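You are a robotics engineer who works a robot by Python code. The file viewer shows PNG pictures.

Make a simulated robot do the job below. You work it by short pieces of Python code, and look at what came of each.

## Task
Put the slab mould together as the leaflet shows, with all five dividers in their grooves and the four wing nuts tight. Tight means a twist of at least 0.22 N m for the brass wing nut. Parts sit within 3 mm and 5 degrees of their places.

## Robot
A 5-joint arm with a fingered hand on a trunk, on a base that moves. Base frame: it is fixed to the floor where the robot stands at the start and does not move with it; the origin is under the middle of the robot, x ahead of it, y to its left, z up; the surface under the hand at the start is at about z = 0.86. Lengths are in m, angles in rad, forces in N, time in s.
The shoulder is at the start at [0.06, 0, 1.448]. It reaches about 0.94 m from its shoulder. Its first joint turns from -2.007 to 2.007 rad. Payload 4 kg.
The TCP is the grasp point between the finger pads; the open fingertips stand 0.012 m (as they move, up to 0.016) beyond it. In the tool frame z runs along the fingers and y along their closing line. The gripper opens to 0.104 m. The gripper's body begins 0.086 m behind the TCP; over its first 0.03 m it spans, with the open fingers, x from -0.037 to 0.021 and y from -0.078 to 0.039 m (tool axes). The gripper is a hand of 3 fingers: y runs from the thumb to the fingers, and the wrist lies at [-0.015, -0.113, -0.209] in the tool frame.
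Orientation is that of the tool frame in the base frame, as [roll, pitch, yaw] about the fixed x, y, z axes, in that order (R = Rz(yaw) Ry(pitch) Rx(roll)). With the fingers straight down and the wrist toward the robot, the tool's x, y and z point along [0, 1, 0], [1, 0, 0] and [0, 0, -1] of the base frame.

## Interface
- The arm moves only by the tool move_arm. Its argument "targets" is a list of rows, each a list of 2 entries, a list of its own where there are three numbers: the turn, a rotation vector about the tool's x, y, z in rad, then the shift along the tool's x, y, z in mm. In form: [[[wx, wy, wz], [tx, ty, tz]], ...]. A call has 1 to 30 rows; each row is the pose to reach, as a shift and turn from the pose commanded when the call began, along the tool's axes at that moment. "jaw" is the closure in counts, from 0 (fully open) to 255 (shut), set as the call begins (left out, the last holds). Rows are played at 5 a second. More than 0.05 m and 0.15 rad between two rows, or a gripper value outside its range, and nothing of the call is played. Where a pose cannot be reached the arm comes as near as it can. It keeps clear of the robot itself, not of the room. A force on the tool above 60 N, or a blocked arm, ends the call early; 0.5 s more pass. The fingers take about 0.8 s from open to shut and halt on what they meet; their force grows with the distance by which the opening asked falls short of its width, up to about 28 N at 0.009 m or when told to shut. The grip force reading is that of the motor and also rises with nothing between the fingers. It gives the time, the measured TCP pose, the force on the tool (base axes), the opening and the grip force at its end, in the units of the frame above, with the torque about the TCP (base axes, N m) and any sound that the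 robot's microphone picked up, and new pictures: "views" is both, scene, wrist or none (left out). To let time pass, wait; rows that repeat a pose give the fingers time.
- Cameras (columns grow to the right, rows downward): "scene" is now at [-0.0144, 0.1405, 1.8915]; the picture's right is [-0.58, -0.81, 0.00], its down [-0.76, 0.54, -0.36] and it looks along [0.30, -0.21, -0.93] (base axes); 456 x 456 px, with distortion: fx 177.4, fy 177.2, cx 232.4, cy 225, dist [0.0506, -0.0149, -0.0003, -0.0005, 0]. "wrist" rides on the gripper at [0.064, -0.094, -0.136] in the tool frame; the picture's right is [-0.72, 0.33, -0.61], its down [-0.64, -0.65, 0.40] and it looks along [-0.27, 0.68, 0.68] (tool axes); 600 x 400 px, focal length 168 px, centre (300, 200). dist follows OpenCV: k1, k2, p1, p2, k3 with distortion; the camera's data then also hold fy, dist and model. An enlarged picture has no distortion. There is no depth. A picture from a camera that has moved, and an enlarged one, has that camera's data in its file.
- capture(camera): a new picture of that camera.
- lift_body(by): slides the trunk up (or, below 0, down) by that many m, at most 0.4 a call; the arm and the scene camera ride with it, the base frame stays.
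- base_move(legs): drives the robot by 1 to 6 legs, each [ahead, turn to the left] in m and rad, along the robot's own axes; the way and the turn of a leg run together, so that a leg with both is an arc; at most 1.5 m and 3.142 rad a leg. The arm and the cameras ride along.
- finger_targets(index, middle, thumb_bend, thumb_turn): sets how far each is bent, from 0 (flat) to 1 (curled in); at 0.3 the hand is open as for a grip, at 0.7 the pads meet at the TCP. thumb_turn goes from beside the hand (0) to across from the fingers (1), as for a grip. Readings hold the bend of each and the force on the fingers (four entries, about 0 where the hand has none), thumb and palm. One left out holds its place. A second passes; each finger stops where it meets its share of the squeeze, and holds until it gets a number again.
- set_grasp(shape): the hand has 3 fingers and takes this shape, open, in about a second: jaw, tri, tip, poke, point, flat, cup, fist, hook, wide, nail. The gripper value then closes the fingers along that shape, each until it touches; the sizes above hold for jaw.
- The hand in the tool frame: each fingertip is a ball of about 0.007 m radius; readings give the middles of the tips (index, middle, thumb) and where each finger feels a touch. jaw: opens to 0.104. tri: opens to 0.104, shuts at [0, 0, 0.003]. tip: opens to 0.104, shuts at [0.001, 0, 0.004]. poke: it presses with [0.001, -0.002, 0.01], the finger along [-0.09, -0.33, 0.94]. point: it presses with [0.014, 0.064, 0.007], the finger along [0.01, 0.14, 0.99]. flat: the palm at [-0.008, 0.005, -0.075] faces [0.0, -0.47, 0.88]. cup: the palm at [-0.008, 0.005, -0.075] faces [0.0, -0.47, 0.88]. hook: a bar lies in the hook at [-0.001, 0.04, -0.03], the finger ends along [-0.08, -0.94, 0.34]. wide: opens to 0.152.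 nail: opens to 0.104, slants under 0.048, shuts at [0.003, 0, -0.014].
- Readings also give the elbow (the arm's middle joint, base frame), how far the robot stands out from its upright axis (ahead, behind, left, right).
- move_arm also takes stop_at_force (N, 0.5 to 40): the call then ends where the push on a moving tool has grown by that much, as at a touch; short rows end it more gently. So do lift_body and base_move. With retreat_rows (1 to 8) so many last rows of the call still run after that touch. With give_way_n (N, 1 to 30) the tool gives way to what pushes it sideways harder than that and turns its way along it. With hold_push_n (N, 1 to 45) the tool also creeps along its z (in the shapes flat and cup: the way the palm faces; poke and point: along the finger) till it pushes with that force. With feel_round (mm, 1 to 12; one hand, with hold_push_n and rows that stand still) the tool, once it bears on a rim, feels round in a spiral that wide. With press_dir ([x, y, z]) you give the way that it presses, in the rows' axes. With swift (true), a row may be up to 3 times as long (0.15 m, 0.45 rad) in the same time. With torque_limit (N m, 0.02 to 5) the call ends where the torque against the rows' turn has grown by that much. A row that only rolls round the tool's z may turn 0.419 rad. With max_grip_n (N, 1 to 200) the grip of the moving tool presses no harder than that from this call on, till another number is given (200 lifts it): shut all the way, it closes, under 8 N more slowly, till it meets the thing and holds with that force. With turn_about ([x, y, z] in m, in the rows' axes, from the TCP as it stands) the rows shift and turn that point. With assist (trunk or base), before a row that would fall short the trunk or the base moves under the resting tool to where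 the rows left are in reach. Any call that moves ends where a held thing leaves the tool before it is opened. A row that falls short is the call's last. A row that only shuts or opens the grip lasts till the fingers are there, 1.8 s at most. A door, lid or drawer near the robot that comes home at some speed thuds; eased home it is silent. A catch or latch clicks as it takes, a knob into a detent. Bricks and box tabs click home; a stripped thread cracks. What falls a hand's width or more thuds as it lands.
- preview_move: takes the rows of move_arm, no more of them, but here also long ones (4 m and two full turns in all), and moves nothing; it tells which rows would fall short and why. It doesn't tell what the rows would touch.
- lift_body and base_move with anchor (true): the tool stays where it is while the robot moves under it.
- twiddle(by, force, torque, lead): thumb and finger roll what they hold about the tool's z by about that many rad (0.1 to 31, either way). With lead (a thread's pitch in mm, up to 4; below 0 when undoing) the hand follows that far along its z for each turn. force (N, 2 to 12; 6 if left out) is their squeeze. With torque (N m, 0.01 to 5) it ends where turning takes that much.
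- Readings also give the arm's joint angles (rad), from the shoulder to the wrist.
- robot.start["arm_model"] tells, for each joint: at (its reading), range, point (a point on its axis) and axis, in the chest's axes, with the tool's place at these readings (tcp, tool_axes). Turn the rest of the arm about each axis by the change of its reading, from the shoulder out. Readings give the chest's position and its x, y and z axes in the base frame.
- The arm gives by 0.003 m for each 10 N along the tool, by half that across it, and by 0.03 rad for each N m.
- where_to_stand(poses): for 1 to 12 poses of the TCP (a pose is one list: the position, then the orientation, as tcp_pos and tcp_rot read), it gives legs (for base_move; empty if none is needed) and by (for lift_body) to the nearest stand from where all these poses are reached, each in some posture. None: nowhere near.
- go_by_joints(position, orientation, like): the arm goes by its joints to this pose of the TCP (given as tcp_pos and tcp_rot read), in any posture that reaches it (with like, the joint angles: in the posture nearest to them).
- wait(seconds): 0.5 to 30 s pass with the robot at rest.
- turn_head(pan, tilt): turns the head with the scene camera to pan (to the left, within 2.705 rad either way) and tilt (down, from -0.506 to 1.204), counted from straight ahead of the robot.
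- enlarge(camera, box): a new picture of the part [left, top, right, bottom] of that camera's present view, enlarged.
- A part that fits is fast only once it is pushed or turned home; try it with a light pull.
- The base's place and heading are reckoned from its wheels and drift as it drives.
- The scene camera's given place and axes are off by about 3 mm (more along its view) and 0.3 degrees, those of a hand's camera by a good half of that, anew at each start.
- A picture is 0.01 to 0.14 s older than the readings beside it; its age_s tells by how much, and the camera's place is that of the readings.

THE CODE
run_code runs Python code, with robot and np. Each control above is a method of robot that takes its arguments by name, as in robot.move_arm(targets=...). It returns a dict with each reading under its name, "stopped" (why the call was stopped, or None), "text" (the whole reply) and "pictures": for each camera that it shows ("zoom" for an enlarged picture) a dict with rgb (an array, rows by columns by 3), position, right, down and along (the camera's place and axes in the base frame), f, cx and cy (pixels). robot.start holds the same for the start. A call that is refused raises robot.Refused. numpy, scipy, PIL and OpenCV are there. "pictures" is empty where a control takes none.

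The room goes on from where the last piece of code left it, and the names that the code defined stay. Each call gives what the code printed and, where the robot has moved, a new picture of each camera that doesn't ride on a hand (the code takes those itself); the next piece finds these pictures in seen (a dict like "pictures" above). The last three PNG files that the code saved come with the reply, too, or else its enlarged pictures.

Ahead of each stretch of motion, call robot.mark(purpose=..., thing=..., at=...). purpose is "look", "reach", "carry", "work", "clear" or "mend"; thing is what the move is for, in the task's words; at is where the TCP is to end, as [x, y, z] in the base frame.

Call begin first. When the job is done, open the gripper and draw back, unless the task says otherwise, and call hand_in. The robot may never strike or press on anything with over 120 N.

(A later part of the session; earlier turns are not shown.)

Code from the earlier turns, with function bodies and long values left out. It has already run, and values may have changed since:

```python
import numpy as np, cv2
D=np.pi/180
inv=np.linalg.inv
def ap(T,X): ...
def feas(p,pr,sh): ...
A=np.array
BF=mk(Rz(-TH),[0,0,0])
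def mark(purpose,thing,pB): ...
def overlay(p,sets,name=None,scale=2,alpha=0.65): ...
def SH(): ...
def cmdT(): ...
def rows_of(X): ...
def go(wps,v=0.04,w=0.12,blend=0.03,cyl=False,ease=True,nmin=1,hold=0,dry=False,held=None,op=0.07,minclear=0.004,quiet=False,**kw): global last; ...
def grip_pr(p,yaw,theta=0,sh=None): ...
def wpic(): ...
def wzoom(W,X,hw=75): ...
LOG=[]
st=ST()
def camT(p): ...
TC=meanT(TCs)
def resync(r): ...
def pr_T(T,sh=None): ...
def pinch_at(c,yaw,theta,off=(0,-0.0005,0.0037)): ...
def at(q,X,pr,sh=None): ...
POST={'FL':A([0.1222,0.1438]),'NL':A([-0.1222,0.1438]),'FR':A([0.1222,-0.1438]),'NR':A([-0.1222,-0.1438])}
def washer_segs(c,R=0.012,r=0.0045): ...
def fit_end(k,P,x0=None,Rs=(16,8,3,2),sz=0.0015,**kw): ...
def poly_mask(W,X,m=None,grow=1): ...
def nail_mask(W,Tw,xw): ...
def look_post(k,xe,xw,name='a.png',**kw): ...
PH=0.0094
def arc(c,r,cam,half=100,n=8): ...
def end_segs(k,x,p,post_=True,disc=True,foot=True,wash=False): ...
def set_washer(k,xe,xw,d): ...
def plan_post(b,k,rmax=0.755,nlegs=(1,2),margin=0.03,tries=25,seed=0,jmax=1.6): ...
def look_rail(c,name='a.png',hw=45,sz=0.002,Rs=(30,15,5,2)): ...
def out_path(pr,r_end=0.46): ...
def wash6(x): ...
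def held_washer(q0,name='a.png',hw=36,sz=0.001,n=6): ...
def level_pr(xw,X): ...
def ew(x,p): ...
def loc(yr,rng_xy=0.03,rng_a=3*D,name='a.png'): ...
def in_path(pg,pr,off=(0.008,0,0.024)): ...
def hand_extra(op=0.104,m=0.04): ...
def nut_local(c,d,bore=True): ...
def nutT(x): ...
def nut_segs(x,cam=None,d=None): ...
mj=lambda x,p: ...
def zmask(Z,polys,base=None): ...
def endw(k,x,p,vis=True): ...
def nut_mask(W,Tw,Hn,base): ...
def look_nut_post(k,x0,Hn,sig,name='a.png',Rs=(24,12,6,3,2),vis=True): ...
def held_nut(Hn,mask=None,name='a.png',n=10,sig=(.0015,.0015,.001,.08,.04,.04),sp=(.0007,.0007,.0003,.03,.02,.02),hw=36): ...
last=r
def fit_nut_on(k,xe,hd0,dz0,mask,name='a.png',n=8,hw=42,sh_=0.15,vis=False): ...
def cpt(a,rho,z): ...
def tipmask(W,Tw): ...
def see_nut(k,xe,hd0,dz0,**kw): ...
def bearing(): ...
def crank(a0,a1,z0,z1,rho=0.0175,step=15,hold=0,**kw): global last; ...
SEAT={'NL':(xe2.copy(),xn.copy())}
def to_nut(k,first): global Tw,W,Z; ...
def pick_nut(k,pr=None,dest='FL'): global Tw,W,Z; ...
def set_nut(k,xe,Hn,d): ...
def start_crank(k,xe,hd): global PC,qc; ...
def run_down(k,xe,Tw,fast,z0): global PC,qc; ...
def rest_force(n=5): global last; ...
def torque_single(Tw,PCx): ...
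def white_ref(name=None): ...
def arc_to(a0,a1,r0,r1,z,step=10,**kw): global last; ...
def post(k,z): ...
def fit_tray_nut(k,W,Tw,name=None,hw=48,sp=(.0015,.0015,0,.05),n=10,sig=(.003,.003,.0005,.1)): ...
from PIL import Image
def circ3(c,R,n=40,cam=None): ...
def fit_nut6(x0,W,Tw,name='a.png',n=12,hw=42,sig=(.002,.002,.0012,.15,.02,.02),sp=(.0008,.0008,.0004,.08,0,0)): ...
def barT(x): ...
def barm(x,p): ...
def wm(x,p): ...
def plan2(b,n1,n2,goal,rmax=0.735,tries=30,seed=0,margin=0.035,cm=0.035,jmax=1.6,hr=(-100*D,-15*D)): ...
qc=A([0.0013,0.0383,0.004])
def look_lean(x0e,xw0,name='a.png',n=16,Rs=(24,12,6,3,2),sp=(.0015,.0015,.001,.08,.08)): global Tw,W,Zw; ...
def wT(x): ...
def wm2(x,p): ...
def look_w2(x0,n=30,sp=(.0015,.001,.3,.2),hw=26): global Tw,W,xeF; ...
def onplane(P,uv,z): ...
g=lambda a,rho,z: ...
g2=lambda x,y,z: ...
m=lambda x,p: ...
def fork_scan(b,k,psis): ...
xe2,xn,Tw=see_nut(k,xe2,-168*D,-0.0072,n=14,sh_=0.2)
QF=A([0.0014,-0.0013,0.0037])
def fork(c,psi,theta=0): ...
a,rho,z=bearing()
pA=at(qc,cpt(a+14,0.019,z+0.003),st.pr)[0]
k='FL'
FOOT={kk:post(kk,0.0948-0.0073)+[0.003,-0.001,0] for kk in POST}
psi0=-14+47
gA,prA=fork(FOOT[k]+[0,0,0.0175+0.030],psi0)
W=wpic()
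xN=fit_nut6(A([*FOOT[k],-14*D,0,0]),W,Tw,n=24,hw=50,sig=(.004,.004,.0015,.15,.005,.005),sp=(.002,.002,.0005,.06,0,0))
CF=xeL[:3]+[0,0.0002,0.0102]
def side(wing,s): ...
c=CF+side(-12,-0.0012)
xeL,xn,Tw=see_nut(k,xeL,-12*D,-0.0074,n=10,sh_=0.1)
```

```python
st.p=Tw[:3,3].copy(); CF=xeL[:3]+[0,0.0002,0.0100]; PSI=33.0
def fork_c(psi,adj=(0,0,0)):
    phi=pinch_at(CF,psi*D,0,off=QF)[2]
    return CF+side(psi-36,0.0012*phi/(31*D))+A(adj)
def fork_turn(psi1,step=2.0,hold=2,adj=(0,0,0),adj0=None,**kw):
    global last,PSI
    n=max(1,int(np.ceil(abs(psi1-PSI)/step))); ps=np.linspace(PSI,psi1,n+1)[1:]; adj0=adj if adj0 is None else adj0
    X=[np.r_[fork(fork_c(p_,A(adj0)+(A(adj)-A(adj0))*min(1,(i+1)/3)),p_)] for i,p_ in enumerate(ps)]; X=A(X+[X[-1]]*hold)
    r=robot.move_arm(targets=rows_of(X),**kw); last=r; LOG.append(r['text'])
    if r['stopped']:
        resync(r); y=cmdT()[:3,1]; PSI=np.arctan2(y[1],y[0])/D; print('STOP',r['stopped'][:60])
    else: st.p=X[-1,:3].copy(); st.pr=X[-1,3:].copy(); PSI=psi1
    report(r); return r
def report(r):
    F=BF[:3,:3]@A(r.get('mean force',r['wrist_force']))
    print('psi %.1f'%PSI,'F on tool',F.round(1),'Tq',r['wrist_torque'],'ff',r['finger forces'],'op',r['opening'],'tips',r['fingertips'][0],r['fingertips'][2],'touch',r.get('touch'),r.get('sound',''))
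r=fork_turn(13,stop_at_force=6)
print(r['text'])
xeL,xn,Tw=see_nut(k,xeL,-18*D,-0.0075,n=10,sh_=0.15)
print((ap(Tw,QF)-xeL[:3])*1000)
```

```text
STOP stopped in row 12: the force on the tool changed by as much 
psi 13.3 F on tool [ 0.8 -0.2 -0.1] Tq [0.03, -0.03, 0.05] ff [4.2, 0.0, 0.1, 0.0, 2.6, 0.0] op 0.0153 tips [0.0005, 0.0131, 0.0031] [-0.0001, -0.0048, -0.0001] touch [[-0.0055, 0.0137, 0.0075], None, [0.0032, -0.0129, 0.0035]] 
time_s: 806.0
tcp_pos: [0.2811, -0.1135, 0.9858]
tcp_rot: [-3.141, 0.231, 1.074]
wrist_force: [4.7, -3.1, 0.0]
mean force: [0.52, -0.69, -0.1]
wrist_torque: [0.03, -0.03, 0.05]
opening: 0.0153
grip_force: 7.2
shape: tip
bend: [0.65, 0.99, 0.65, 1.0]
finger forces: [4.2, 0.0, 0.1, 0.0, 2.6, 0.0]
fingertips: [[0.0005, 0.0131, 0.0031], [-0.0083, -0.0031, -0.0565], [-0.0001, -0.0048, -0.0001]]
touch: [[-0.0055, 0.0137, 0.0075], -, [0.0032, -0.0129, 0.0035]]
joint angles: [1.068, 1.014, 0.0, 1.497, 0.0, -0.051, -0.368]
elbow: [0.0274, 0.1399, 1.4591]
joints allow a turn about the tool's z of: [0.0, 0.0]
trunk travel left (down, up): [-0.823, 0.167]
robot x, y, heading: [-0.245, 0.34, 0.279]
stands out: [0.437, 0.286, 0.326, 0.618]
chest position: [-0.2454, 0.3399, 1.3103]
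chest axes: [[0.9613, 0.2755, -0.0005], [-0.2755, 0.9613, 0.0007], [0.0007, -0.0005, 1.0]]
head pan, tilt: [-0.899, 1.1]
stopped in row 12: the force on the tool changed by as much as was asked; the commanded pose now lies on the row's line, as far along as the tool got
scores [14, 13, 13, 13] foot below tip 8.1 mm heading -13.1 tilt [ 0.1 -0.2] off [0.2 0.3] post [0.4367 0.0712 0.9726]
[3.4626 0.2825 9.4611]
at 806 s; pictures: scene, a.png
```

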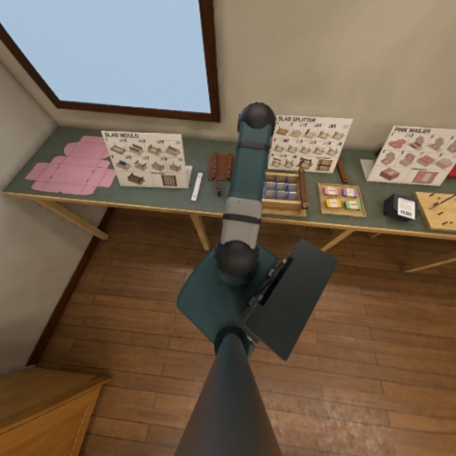

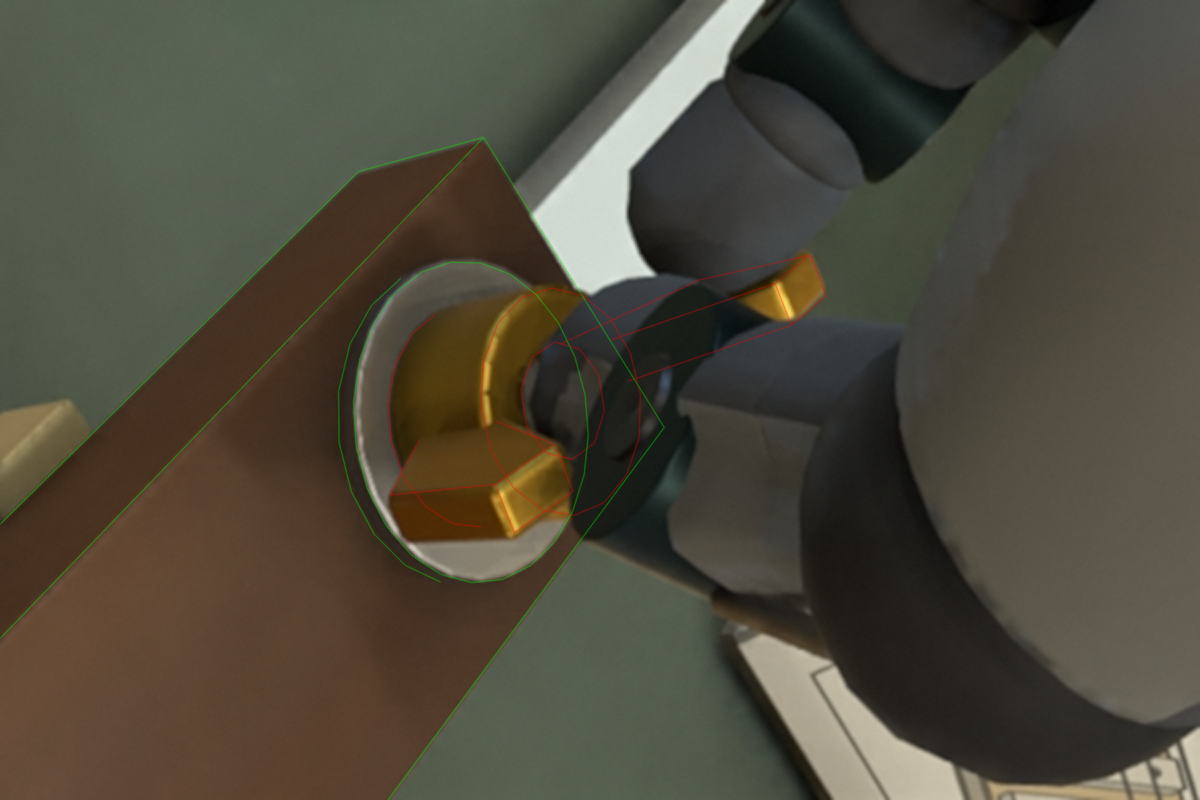

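```python
st.p=Tw[:3,3].copy(); CF=xeL[:3]+[0,0.0002,0.0100]
mark('mend','wing nut',fork(CF+[0,0,0.02],31)[0])
cur=ap(Tw,QF)
r=go([fork(cur+[0,0,0.008],19),fork(fork_c(31)+[0,0,0.021],31)],v=0.005,w=0.07,blend=0.003,op=0.02,quiet=True,stop_at_force=8); PSI=31; report(r)
r=robot.finger_targets(index=0.60,thumb_bend=0.59); last=r; LOG.append(r['text']); print(r['text'])
xeL,xn,Tw=see_nut(k,xeL,-13*D,-0.0075,n=10,sh_=0.1)
print((ap(Tw,QF)-xeL[:3])*1000)
```

```text
psi 31.0 F on tool [0.5 0.7 0. ] Tq [0.02, -0.01, -0.03] ff [0.0, 0.1, 0.0, 0.0, 0.0, 0.1] op 0.0181 tips [-0.0001, 0.0175, 0.0036] [0.0001, -0.0183, 0.0031] touch None 
time_s: 808.4
tcp_pos: [0.2785, -0.1124, 0.9972]
tcp_rot: [3.138, 0.353, 1.218]
wrist_force: [-0.7, 0.9, 0.6]
mean force: [0.0, -0.21, -0.27]
wrist_torque: [0.01, 0.01, -0.02]
opening: 0.0276
grip_force: 0.0
shape: fingers
bend: [0.6, 0.93, 0.6, 1.0]
finger forces: [0.0, 0.0, 0.0, 0.0, 0.0, 0.0]
fingertips: [[0.006, 0.0198, 0.0044], [-0.0093, -0.0042, -0.0469], [0.0001, -0.0227, 0.0026]]
joint angles: [1.058, 0.977, 0.0, 1.56, 0.0, -0.124, -0.548]
elbow: [0.0275, 0.1435, 1.4706]
trunk travel left (down, up): [-0.823, 0.167]
robot x, y, heading: [-0.245, 0.34, 0.279]
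stands out: [0.439, 0.286, 0.326, 0.614]
chest position: [-0.2463, 0.3417, 1.311]
chest axes: [[0.9614, 0.2753, 0.0], [-0.2753, 0.9614, 0.0001], [0.0001, -0.0001, 1.0]]
head pan, tilt: [-0.899, 1.1]
scores [34, 33, 33, 33] foot below tip 7.6 mm heading -12.3 tilt [-0.2 -0.8] off [0.2 0.5] post [0.4368 0.0695 0.9718]
[ 0.2837 -0.3102 21.0835]
at 808 s; pictures: scene, a.png
```

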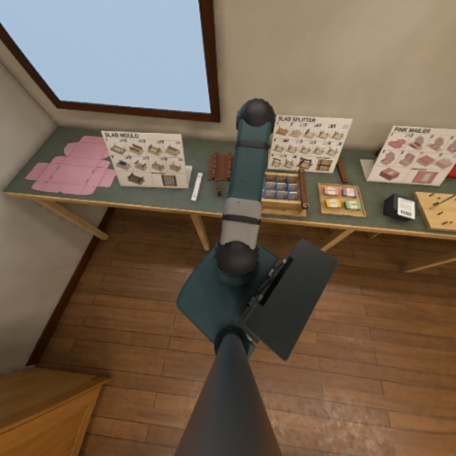

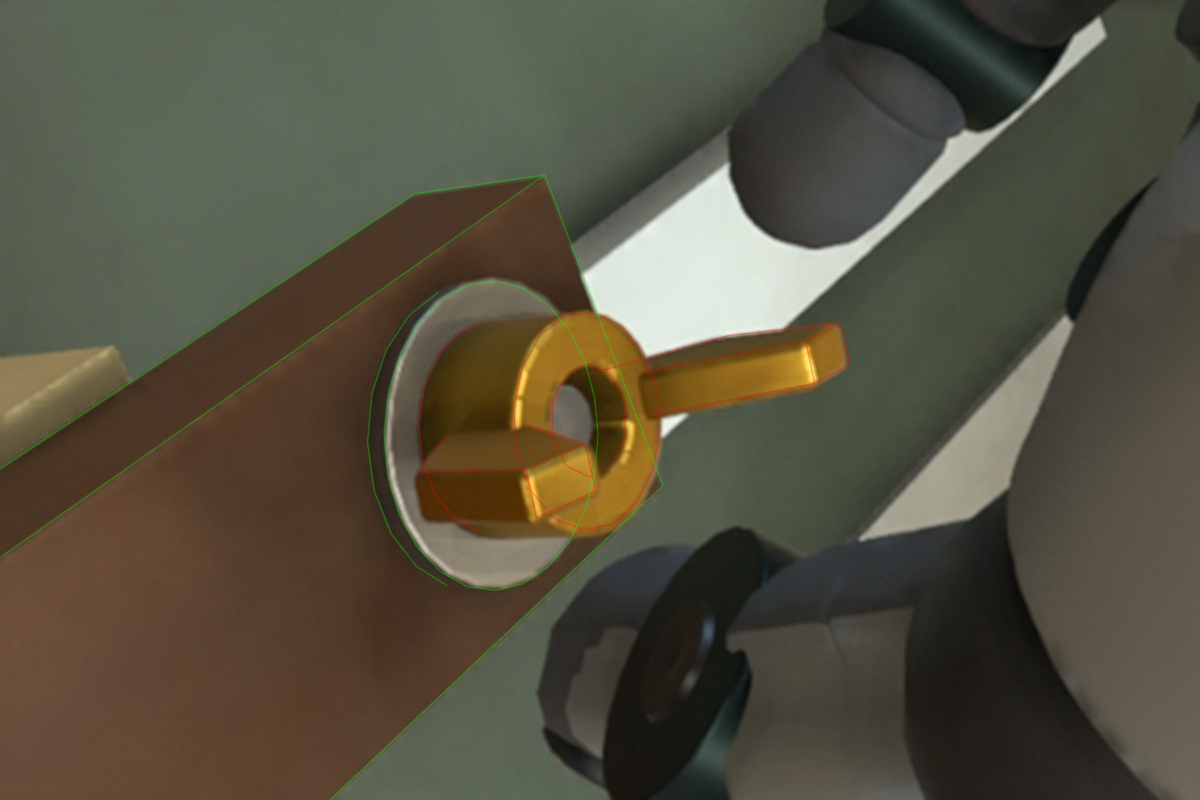

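```python
print(LOG[-2][-260:])
r=robot.finger_targets(index=0.622,thumb_bend=0.625); last=r; LOG.append(r['text']); print(r['fingertips'],r['bend'],r['finger forces'],r['opening'])
xeL,xn,Tw=see_nut(k,xeL,-13*D,-0.0075,n=10,sh_=0.1)
y=Tw[:3,1]; print((ap(Tw,QF)-xeL[:3])*1000,np.arctan2(y[1],y[0])/D, st.pr, pr_T(Tw)[0])
W=wpic(); Z=wzoom(W,ap(Tw,QF),hw=50)
tp=A(last['fingertips'])[[0,2]]+[0.0017,-0.0005,0]
overlay(Z,[np.vstack([circ3(ap(Tw,t),0.007,cam=Z['position']) for t in tp])],'b.png',alpha=0.5)
```

```text
0.614]
chest position: [-0.2462, 0.3413, 1.311]
chest axes: [[0.9614, 0.2752, -0.0001], [-0.2752, 0.9614, 0.0005], [0.0002, -0.0004, 1.0]]
head pan, tilt: [-0.899, 1.1]
stopped in row 6: the held thing left the tool; the commanded pose is now the measured one
[[0.0056, 0.0184, 0.0042], [-0.0093, -0.0042, -0.0469], [0.0003, -0.0179, 0.0027]] [0.62, 0.93, 0.62, 1.0] [0.1, 0.0, 0.0, 0.0, 0.0, 0.0] 0.0213
scores [31, 30, 30, 30] foot below tip 7.6 mm heading -12.2 tilt [-0.3 -1.1] off [0.2 0.5] post [0.4368 0.0696 0.9718]
[ 0.2396 -0.3247 21.1379] 21.707925830363337 [ 2.4166 -0.5491] [ 2.4133 -0.5488]
at 809 s; pictures: scene, a.png, b.png
```

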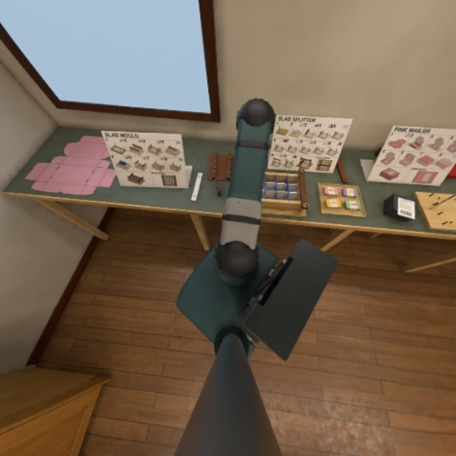

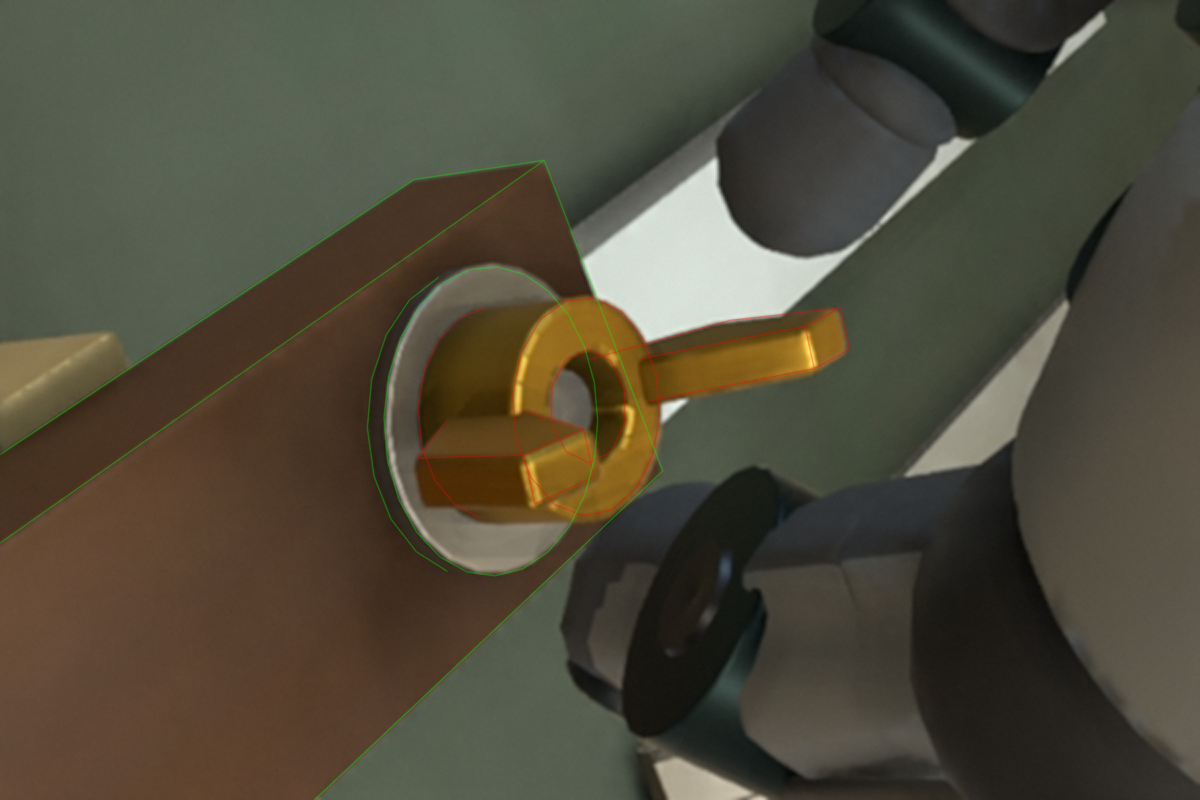

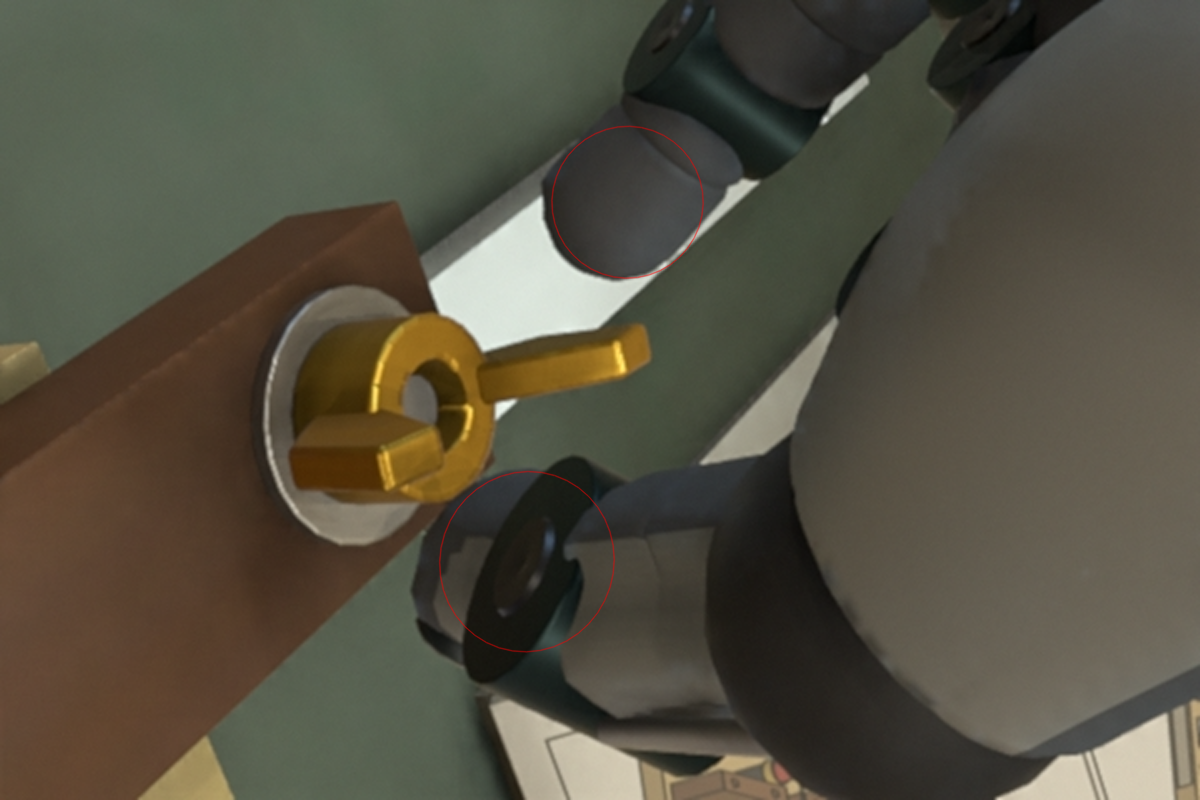

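```python
QF=A([0.0047,-0.0005,0.0038])
st.p=Tw[:3,3].copy(); st.pr=pr_T(Tw)[0]; CF=xeL[:3]+[0,0.0003,0.009]
def fork_c(psi,adj=(0,0,0)):
    phi=pinch_at(CF,psi*D,0,off=QF)[2]
    return CF+side(psi-28,0.0010*phi/(25*D)-0.0003)+A(adj)
mark('work','wing nut',fork(CF,-25)[0])
r=go([fork(fork_c(25)+[0,0,0.009],25),fork(fork_c(25),25)],v=0.004,w=0.06,blend=0.002,op=0.02,quiet=True,stop_at_force=3); PSI=25; print(r['stopped']); report(r)
xeL,xn,Tw=see_nut(k,xeL,-13*D,-0.0075,n=8,sh_=0.1,name='b.png'); print((ap(Tw,QF)-xeL[:3])*1000)
if not r['stopped']:
    st.p=Tw[:3,3].copy(); CF=xeL[:3]+[0,0.0003,0.009]
    r=fork_turn(9,stop_at_force=6)
    xeL,xn,Tw=see_nut(k,xeL,-14*D,-0.0075,n=10,sh_=0.12); print((ap(Tw,QF)-xeL[:3])*1000)
```

```text
None
psi 25.0 F on tool [ 0.1  1.  -0.2] Tq [-0.02, 0.02, -0.02] ff [0.0, 0.0, 0.0, 0.0, 0.1, 0.0] op 0.0213 tips [0.0056, 0.0184, 0.0042] [0.0003, -0.0179, 0.0027] touch None 
scores [28, 27, 27, 26] foot below tip 7.8 mm heading -12.9 tilt [-0.7  0.3] off [0.  0.2] post [0.4373 0.0699 0.9712]
[-0.5677 -1.0619  9.1787]
psi 9.0 F on tool [-0.1 -0.1  0.1] Tq [0.01, 0.01, -0.01] ff [0.1, 0.0, 0.0, 0.0, 0.1, 0.0] op 0.0213 tips [0.0056, 0.0184, 0.0042] [0.0003, -0.0179, 0.0027] touch None 
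scores [22, 21, 21, 21] foot below tip 7.6 mm heading -12.8 tilt [ 0.3 -0.5] off [0.2 0.5] post [0.4374 0.0707 0.9738]
[-0.403  -0.3741  8.4107]
at 813 s; pictures: scene, b.png, a.png
```

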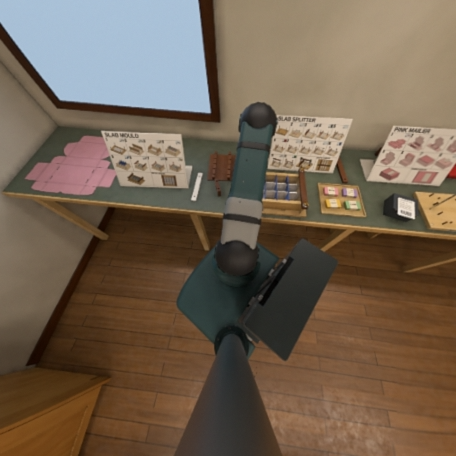

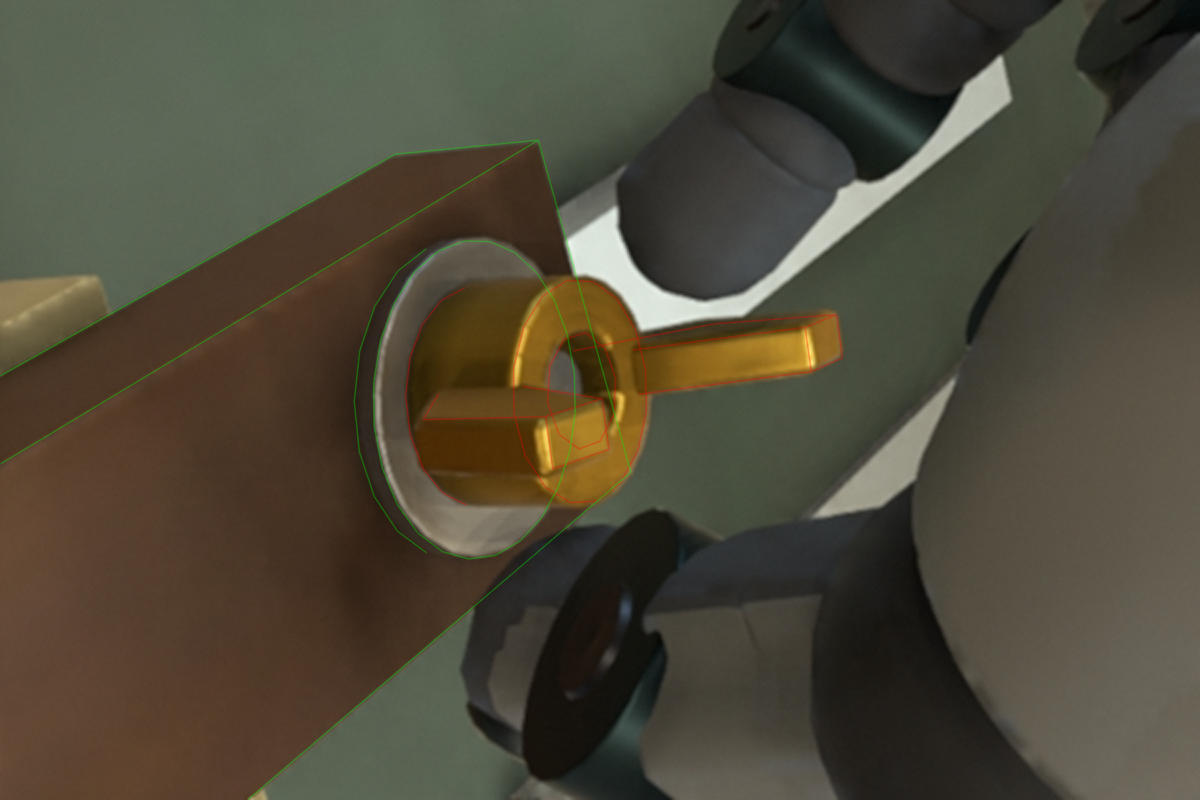

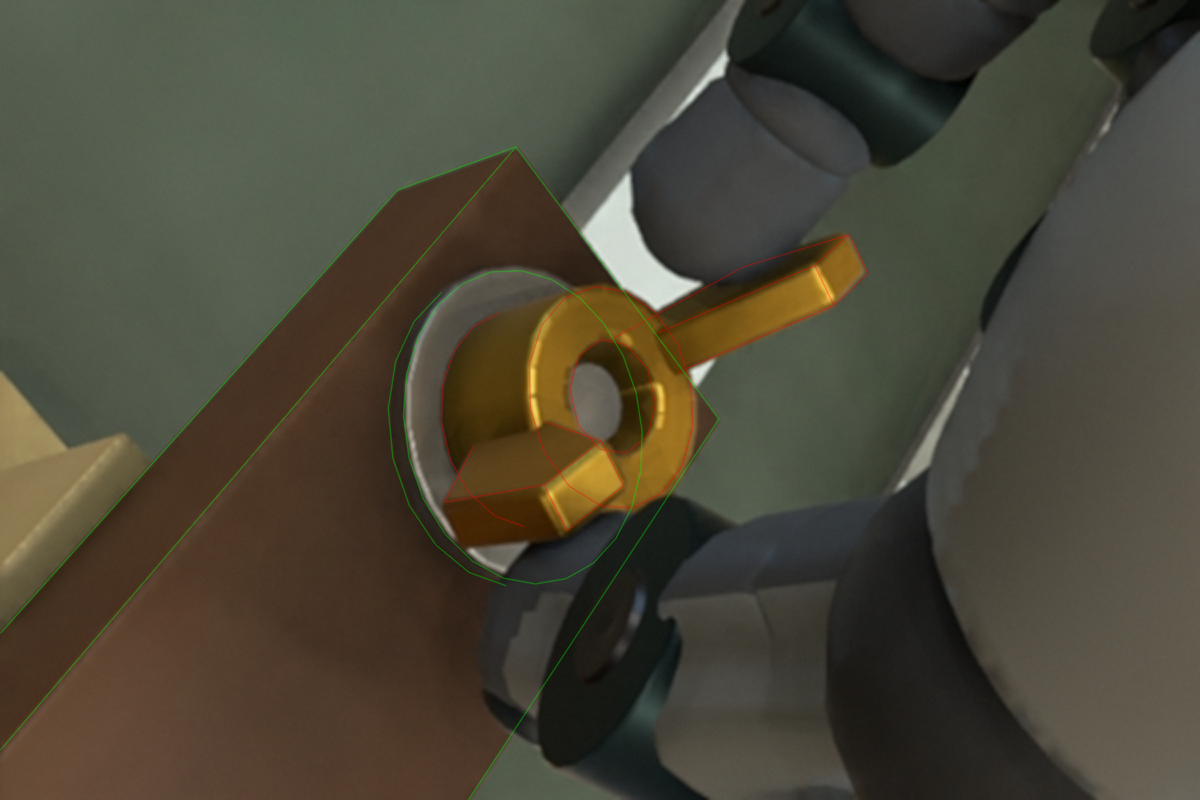

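```python
st.p=Tw[:3,3].copy(); CF=xeL[:3]+[0,0.0003,0.009]
r=fork_turn(-3,stop_at_force=6)
xeL,xn,Tw=see_nut(k,xeL,-14*D,-0.0075,n=10,sh_=0.12); print((ap(Tw,QF)-xeL[:3])*1000)
```

```text
psi -3.0 F on tool [-0.6  0.5  0.5] Tq [-0.03, -0.04, 0.14] ff [3.6, 0.1, 0.0, 0.1, 4.4, 0.1] op 0.0221 tips [0.0062, 0.0182, 0.0038] [-0.0022, -0.0194, 0.0029] touch [[0.0015, 0.0173, 0.0043], None, [0.0032, -0.0185, 0.0007]] 
scores [26, 25, 25, 25] foot below tip 8.3 mm heading -14.9 tilt [-0.4  0.4] off [0.2 0.2] post [0.4374 0.0686 0.9731]
[0.1411 0.9031 7.9452]
at 815 s; pictures: scene, a.png
```

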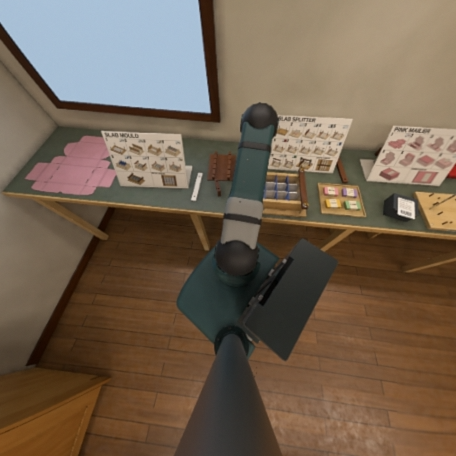

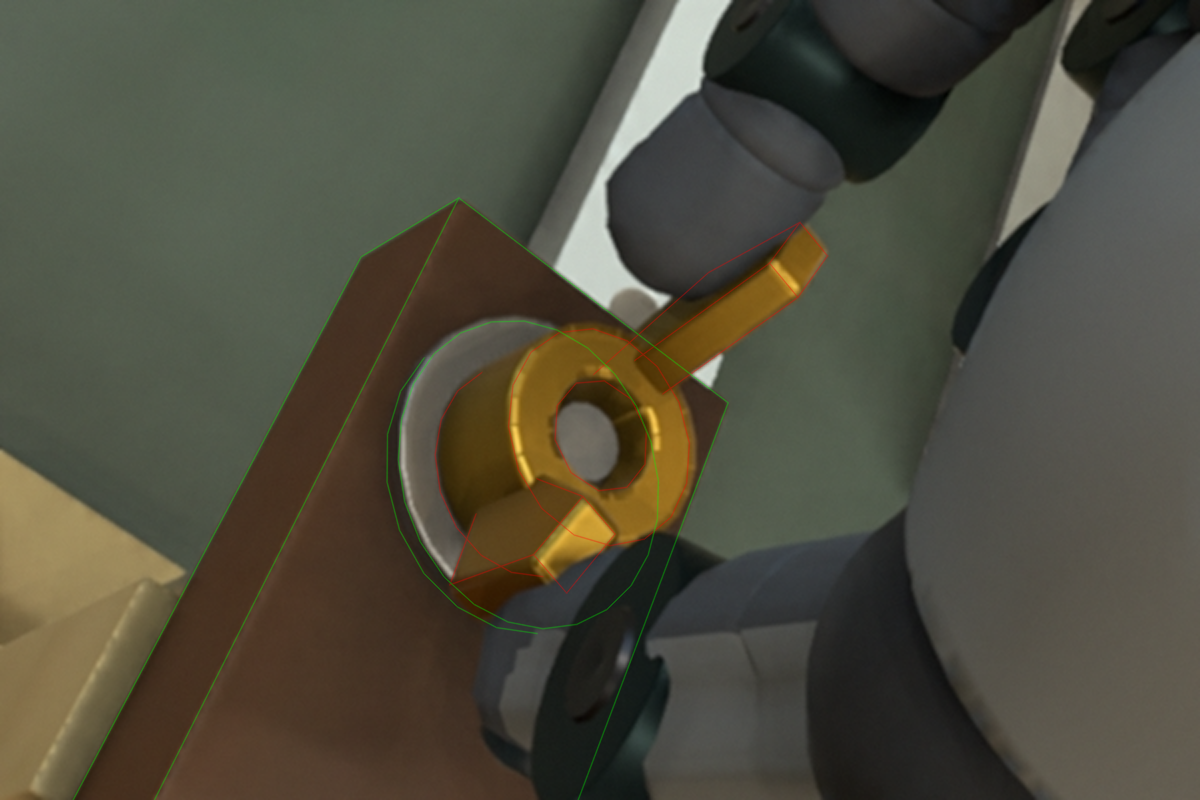

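```python
r=robot.finger_targets(index=0.636,thumb_bend=0.642); last=r; LOG.append(r['text']); report(r)
st.p=Tw[:3,3].copy(); CF=xeL[:3]+[0,0.0003,0.0085]
r=fork_turn(-15,stop_at_force=6,adj0=ap(Tw,QF)-fork_c(PSI),adj=(0,0.0003,0))
xeL,xn,Tw=see_nut(k,xeL,-26*D,-0.0075,n=12,sh_=0.15); print((ap(Tw,QF)-xeL[:3])*1000)
```

```text
psi -3.0 F on tool [-1.7 -1.6  0.7] Tq [0.02, -0.01, 0.18] ff [4.7, 0.0, 0.0, 0.0, 7.7, 0.0] op 0.0164 tips [0.0065, 0.0159, 0.0027] [-0.0014, -0.0147, 0.0026] touch [[0.002, 0.0143, 0.0036], None, [0.0036, -0.0151, 0.0018]] 
psi -15.0 F on tool [-1.4 -1.1  0.1] Tq [-0.04, -0.04, 0.25] ff [5.9, 0.0, 0.0, 0.0, 7.6, 0.0] op 0.019 tips [0.0053, 0.0176, 0.0037] [-0.0013, -0.0155, 0.0028] touch [[0.0006, 0.0172, 0.003], None, [0.0038, -0.014, 0.0032]] 
scores [17, 17, 16, 16] foot below tip 8.1 mm heading -28.8 tilt [-0.5 -0.2] off [0.3 0.5] post [0.4389 0.0679 0.9724]
[-1.592   0.8658  7.5333]
at 818 s; pictures: scene, a.png
```

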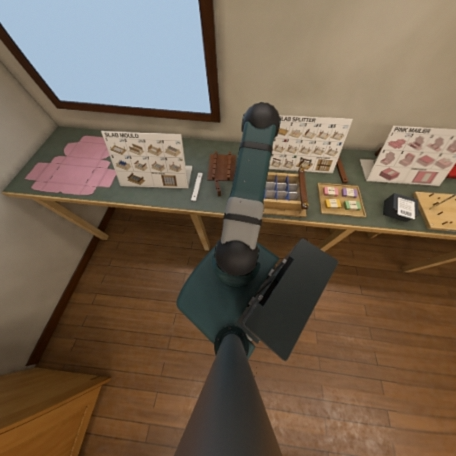

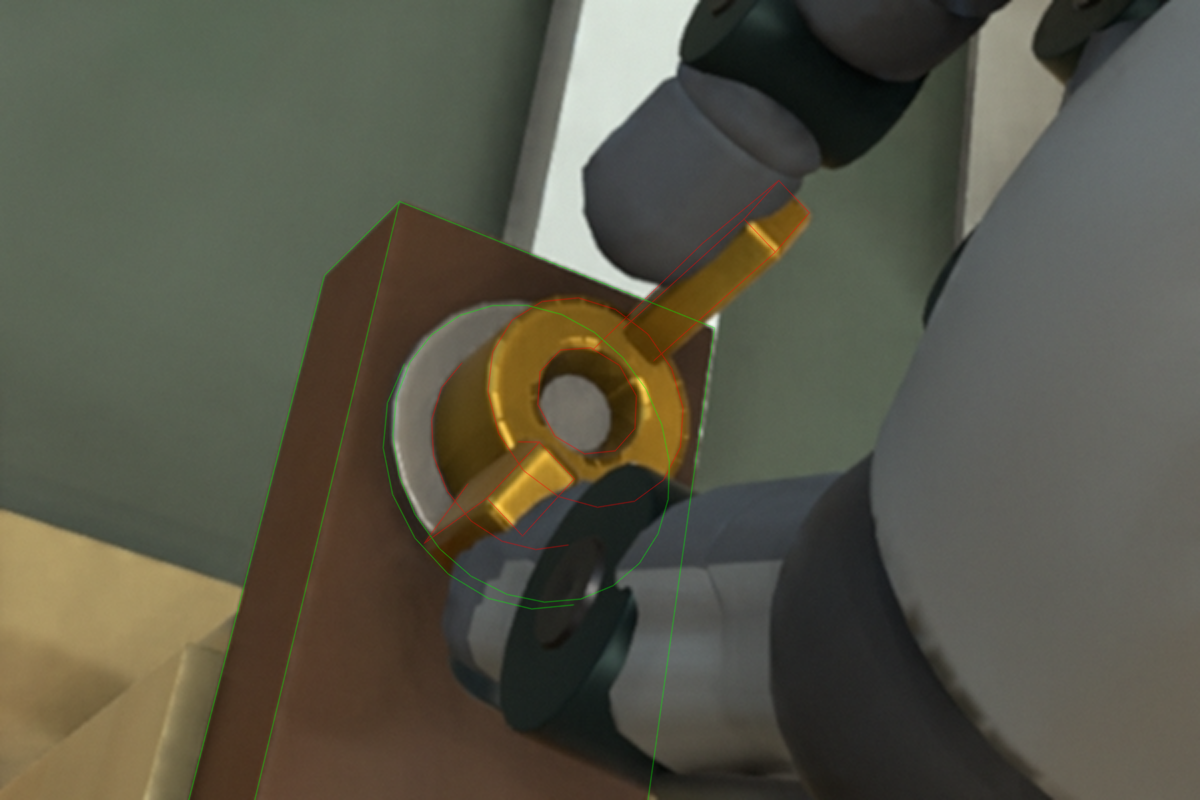

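```python
def tq_est(r,Tw=None):
    t=r.get('touch'); f=r['finger forces']
    if not t or t[0] is None or t[2] is None: return None
    d=np.linalg.norm((A(t[0])-A(t[2]))[:2]); return round(d/2*(f[0]+f[4]),3),round(d*1000,1)
def tq_wait(n=4):
    global last
    T=[];Ff=[];Ds=[]
    for i in range(n):
        r=robot.wait(seconds=0.5); last=r; LOG.append(r['text']); T.append(r['wrist_torque'][2]); e=tq_est(r); Ff.append(e[0] if e else np.nan)
    print('wrist tz',T,'mean %.3f'%np.mean(T),'fingers',Ff); return np.mean(T)
st.p=Tw[:3,3].copy(); CF=xeL[:3]+[0,0.0003,0.0085]
r=fork_turn(-28,stop_at_force=6,adj0=ap(Tw,QF)-fork_c(PSI),adj=(-0.0005,0.0,-0.0005)); print(tq_est(r))
tq_wait(3)
xeL,xn,Tw=see_nut(k,xeL,-41*D,-0.0075,n=12,sh_=0.15); print((ap(Tw,QF)-xeL[:3])*1000)
```

```text
psi -28.0 F on tool [-3.9 -2.  -0.1] Tq [-0.05, 0.03, 0.32] ff [7.8, 0.0, 0.1, 0.1, 11.5, 0.1] op 0.0183 tips [0.0055, 0.0168, 0.0044] [-0.0013, -0.0155, 0.0028] touch [[0.0011, 0.0176, -0.0007], None, [0.0047, -0.014, 0.0033]] 
(np.float64(0.307), np.float64(31.8))
wrist tz [0.35, 0.3, 0.31] mean 0.320 fingers [np.float64(0.322), np.float64(0.308), np.float64(0.319)]
scores [19, 15, 12, 12] foot below tip 8.5 mm heading -50.4 tilt [-2.1  1. ] off [0.2 0.3] post [0.4389 0.0687 0.9731]
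[-0.6829  1.2186  7.7295]
at 821 s; pictures: scene, a.png
```

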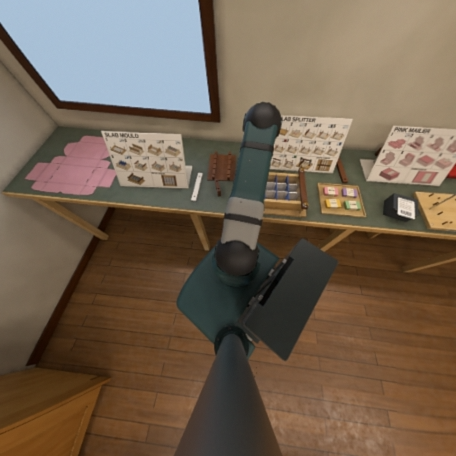

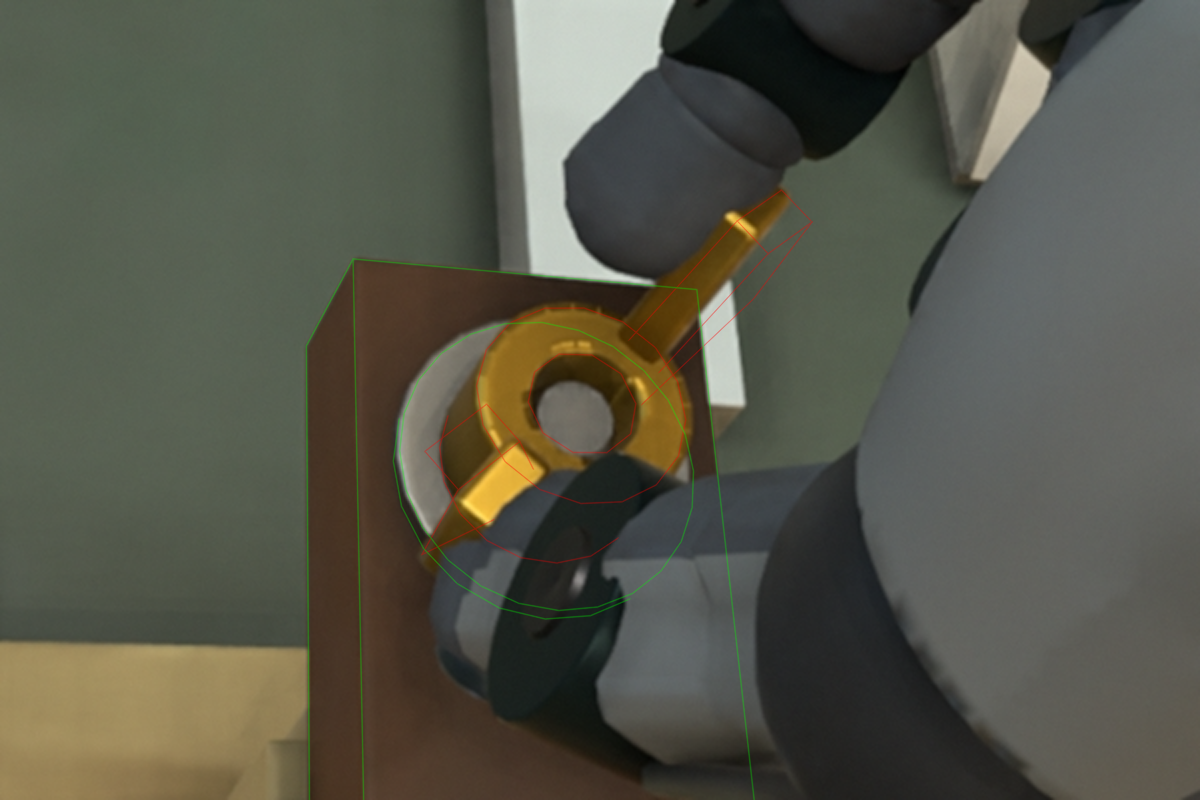

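```python
def fork_off(back=14,up=0.028):
    global PSI
    c=ap(cmdT(),QF); mark('clear','wing nut',st.p+[0,0,up])
    r=go([fork(c,PSI+back*0.8),fork(c+[0,0,0.008],PSI+back),fork(c+[0,0,up],PSI+back+2)],v=0.008,w=0.07,blend=0.002,op=0.02,quiet=True,ease=False)
    if r['stopped']:
        print(r['stopped']); y=cmdT()[:3,1]; p_=np.arctan2(y[1],y[0])/D
        r=go([fork(c+[0,0,0.008],max(p_,PSI+back)),fork(c+[0,0,up],PSI+back+2)],v=0.008,w=0.07,blend=0.002,op=0.02,quiet=True); print(r['stopped'])
    PSI=PSI+back+2; report(r)
st.p=Tw[:3,3].copy()
fork_off()
xeL,xn,Tw=see_nut(k,xeL,-40*D,-0.0076,n=12,sh_=0.12); print((ap(Tw,QF)-xeL[:3])*1000)
SEAT['FL']=dict(heading=xn[1]/D,tq=0.31)
W=wpic(); Tw=camT(W)@inv(TC); Image.fromarray(W['rgb']).resize((1200,800),Image.BICUBIC).save('b.png')
```

```text
stopped in row 6: the held thing left the tool; the commanded pose is now the measured one
None
psi -12.0 F on tool [-0.  -0.1  0. ] Tq [0.0, -0.03, 0.0] ff [0.0, 0.0, 0.0, 0.1, 0.0, 0.1] op 0.0183 tips [0.0058, 0.0154, 0.004] [0.0064, -0.0169, 0.0044] touch None 
scores [15, 14, 14, 14] foot below tip 8.5 mm heading -39.3 tilt [-0.1 -0. ] off [0.3 0.3] post [0.4389 0.0709 0.9729]
[ 1.1993 -0.6456 33.3896]
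at 825 s; pictures: scene, a.png, b.png
```

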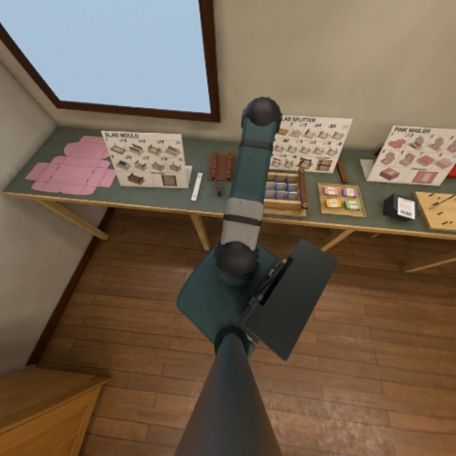

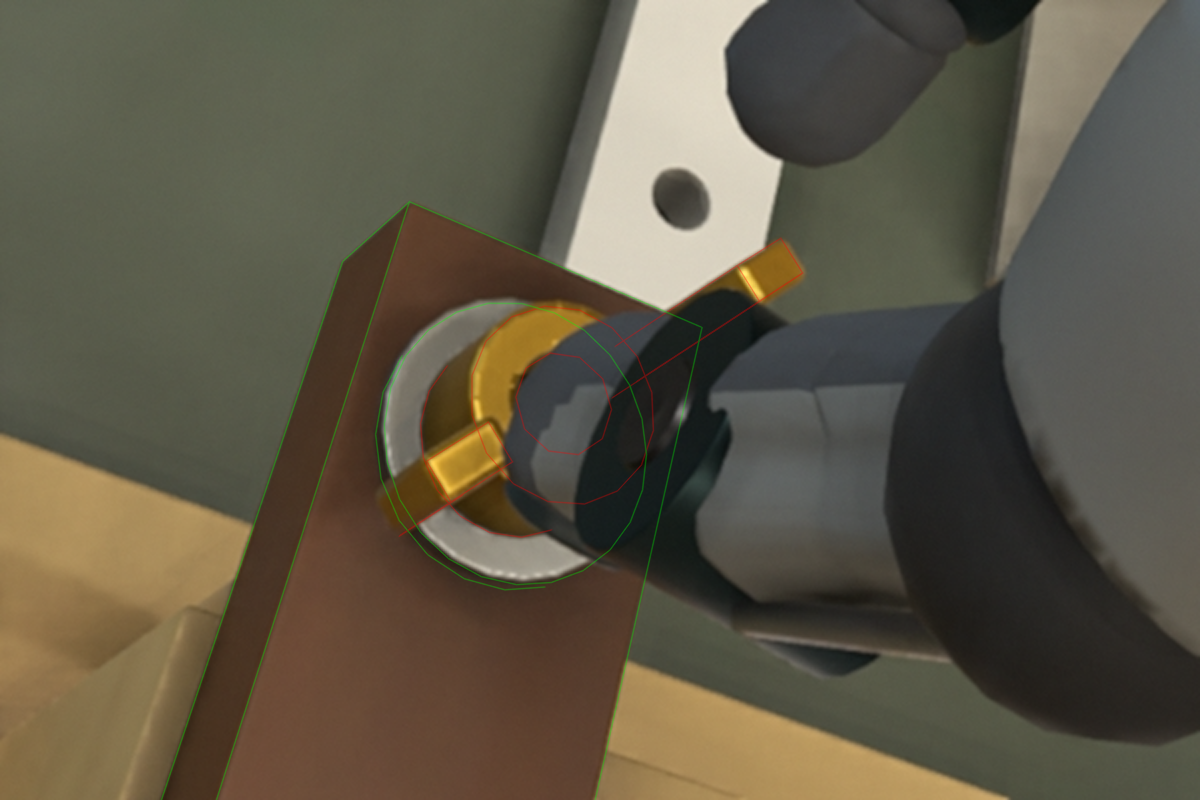

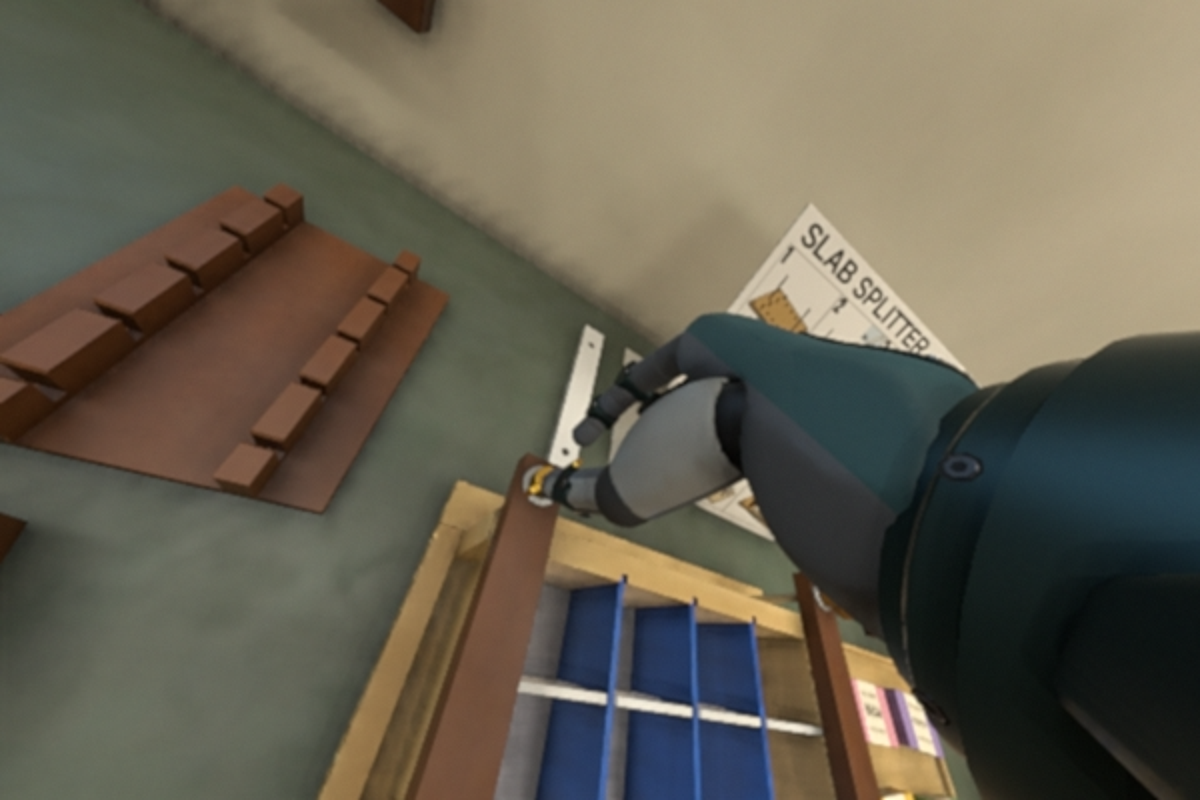

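```python
r=robot.finger_targets(index=0.636,thumb_bend=0.45,thumb_turn=1.0); last=r; LOG.append(r['text']); print(r['fingertips'])
qc=A(r['fingertips'][0])+[0.0017,-0.0005,0]
st.p=Tw[:3,3].copy(); k='NL'
PN=xeL[:3]+post('NL',0)-post('FL',0)+[0,0.001,0]; PC=PN.copy()
def idx_pose(X,psi):
    g_=A(X,float)
    for i in range(3): pr,phi=grip_pr(g_,psi*D,0); g_=A(X)-feas(g_,pr,SH())[:3,:3]@qc
    return g_,pr
gA,prA=idx_pose(cpt(62,0.018,0.037),20)
mark('reach','wing nut',gA-[0,0,0.028])
r=go([(st.p*0.5+gA*0.5+[0,0,0.014],(st.pr+prA)/2),(gA,prA)],v=0.04,w=0.14,blend=0.03,op=0.05)
xeN=A([*PN,0.006,0,0,PH,0,0])
W=wpic(); Tw=camT(W)@inv(TC)
xN=fit_nut6(A([*(PN-[0,0,0.0073]),21*D,0,0]),W,Tw,n=24,hw=50,sig=(.004,.004,.0015,.15,.005,.005),sp=(.002,.002,.0005,.06,0,0),name='b.png')
xeN[:3]=xN[:3]+[0,0,0.0073]
xeN,xn,Tw=see_nut(k,xeN,xN[3],-0.0073,n=10,sh_=0.1); print((ap(Tw,qc)-xeN[:3])*1000)
```

```text
[[0.0058, 0.0154, 0.004], [-0.0093, -0.0042, -0.0469], [0.0002, -0.0406, 0.0028]]
rows 8 Lmax 0.538 qmin [ 1.08  0.6   1.6  -0.64 -0.54] qmax [ 1.1   0.92  2.46 -0.03  0.1 ] {}
tcp [0.1882 0.0755 1.0149] rpy [-19.42  -0.19  19.95] base [-0.2542  0.0579] 57.74 chest z 1.3096 {'time_s': 827.7, 'stopped': None, 'wrist_force': [-0.1, 0.7, 0.1], 'wrist_torque': [-0.01, 0.02, 0.0], 'opening': 0.0416, 'grip_force': 0.0, 'finger forces': [0.0, 0.1, 0.0, 0.1, 0.1, 0.1]}
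   joints allow a turn about the tool's z of : [0.0, 0.0]
  meas-cmd mm [-2.7  1.9 -1.3] deg [ 0.42 -0.05 -0.05] q [ 1.079  0.606  2.468 -0.653 -0.531]
scores [30, 30, 30, 29, 29, 29, 29, 29, 29, 16, 15, 13, 13, 13, 13, 13, 12, 12, 12, 10, 10, 10, 9, 9]
fit [ 0.1909  0.0682  0.9659  0.3971 -0.0001 -0.0016] sd [0.0006 0.0004 0.0007 0.0071 0.0043 0.004 ] n 64 inl 45 med 0.60
scores [32, 32, 29, 29] foot below tip 7.0 mm heading 23.4 tilt [ 0.9 -0.7] off [-0.2 -0.4] post [0.1919 0.0685 0.972 ]
[ 8.6826 17.4725 36.6573]
at 828 s; pictures: scene, b.png, a.png
```

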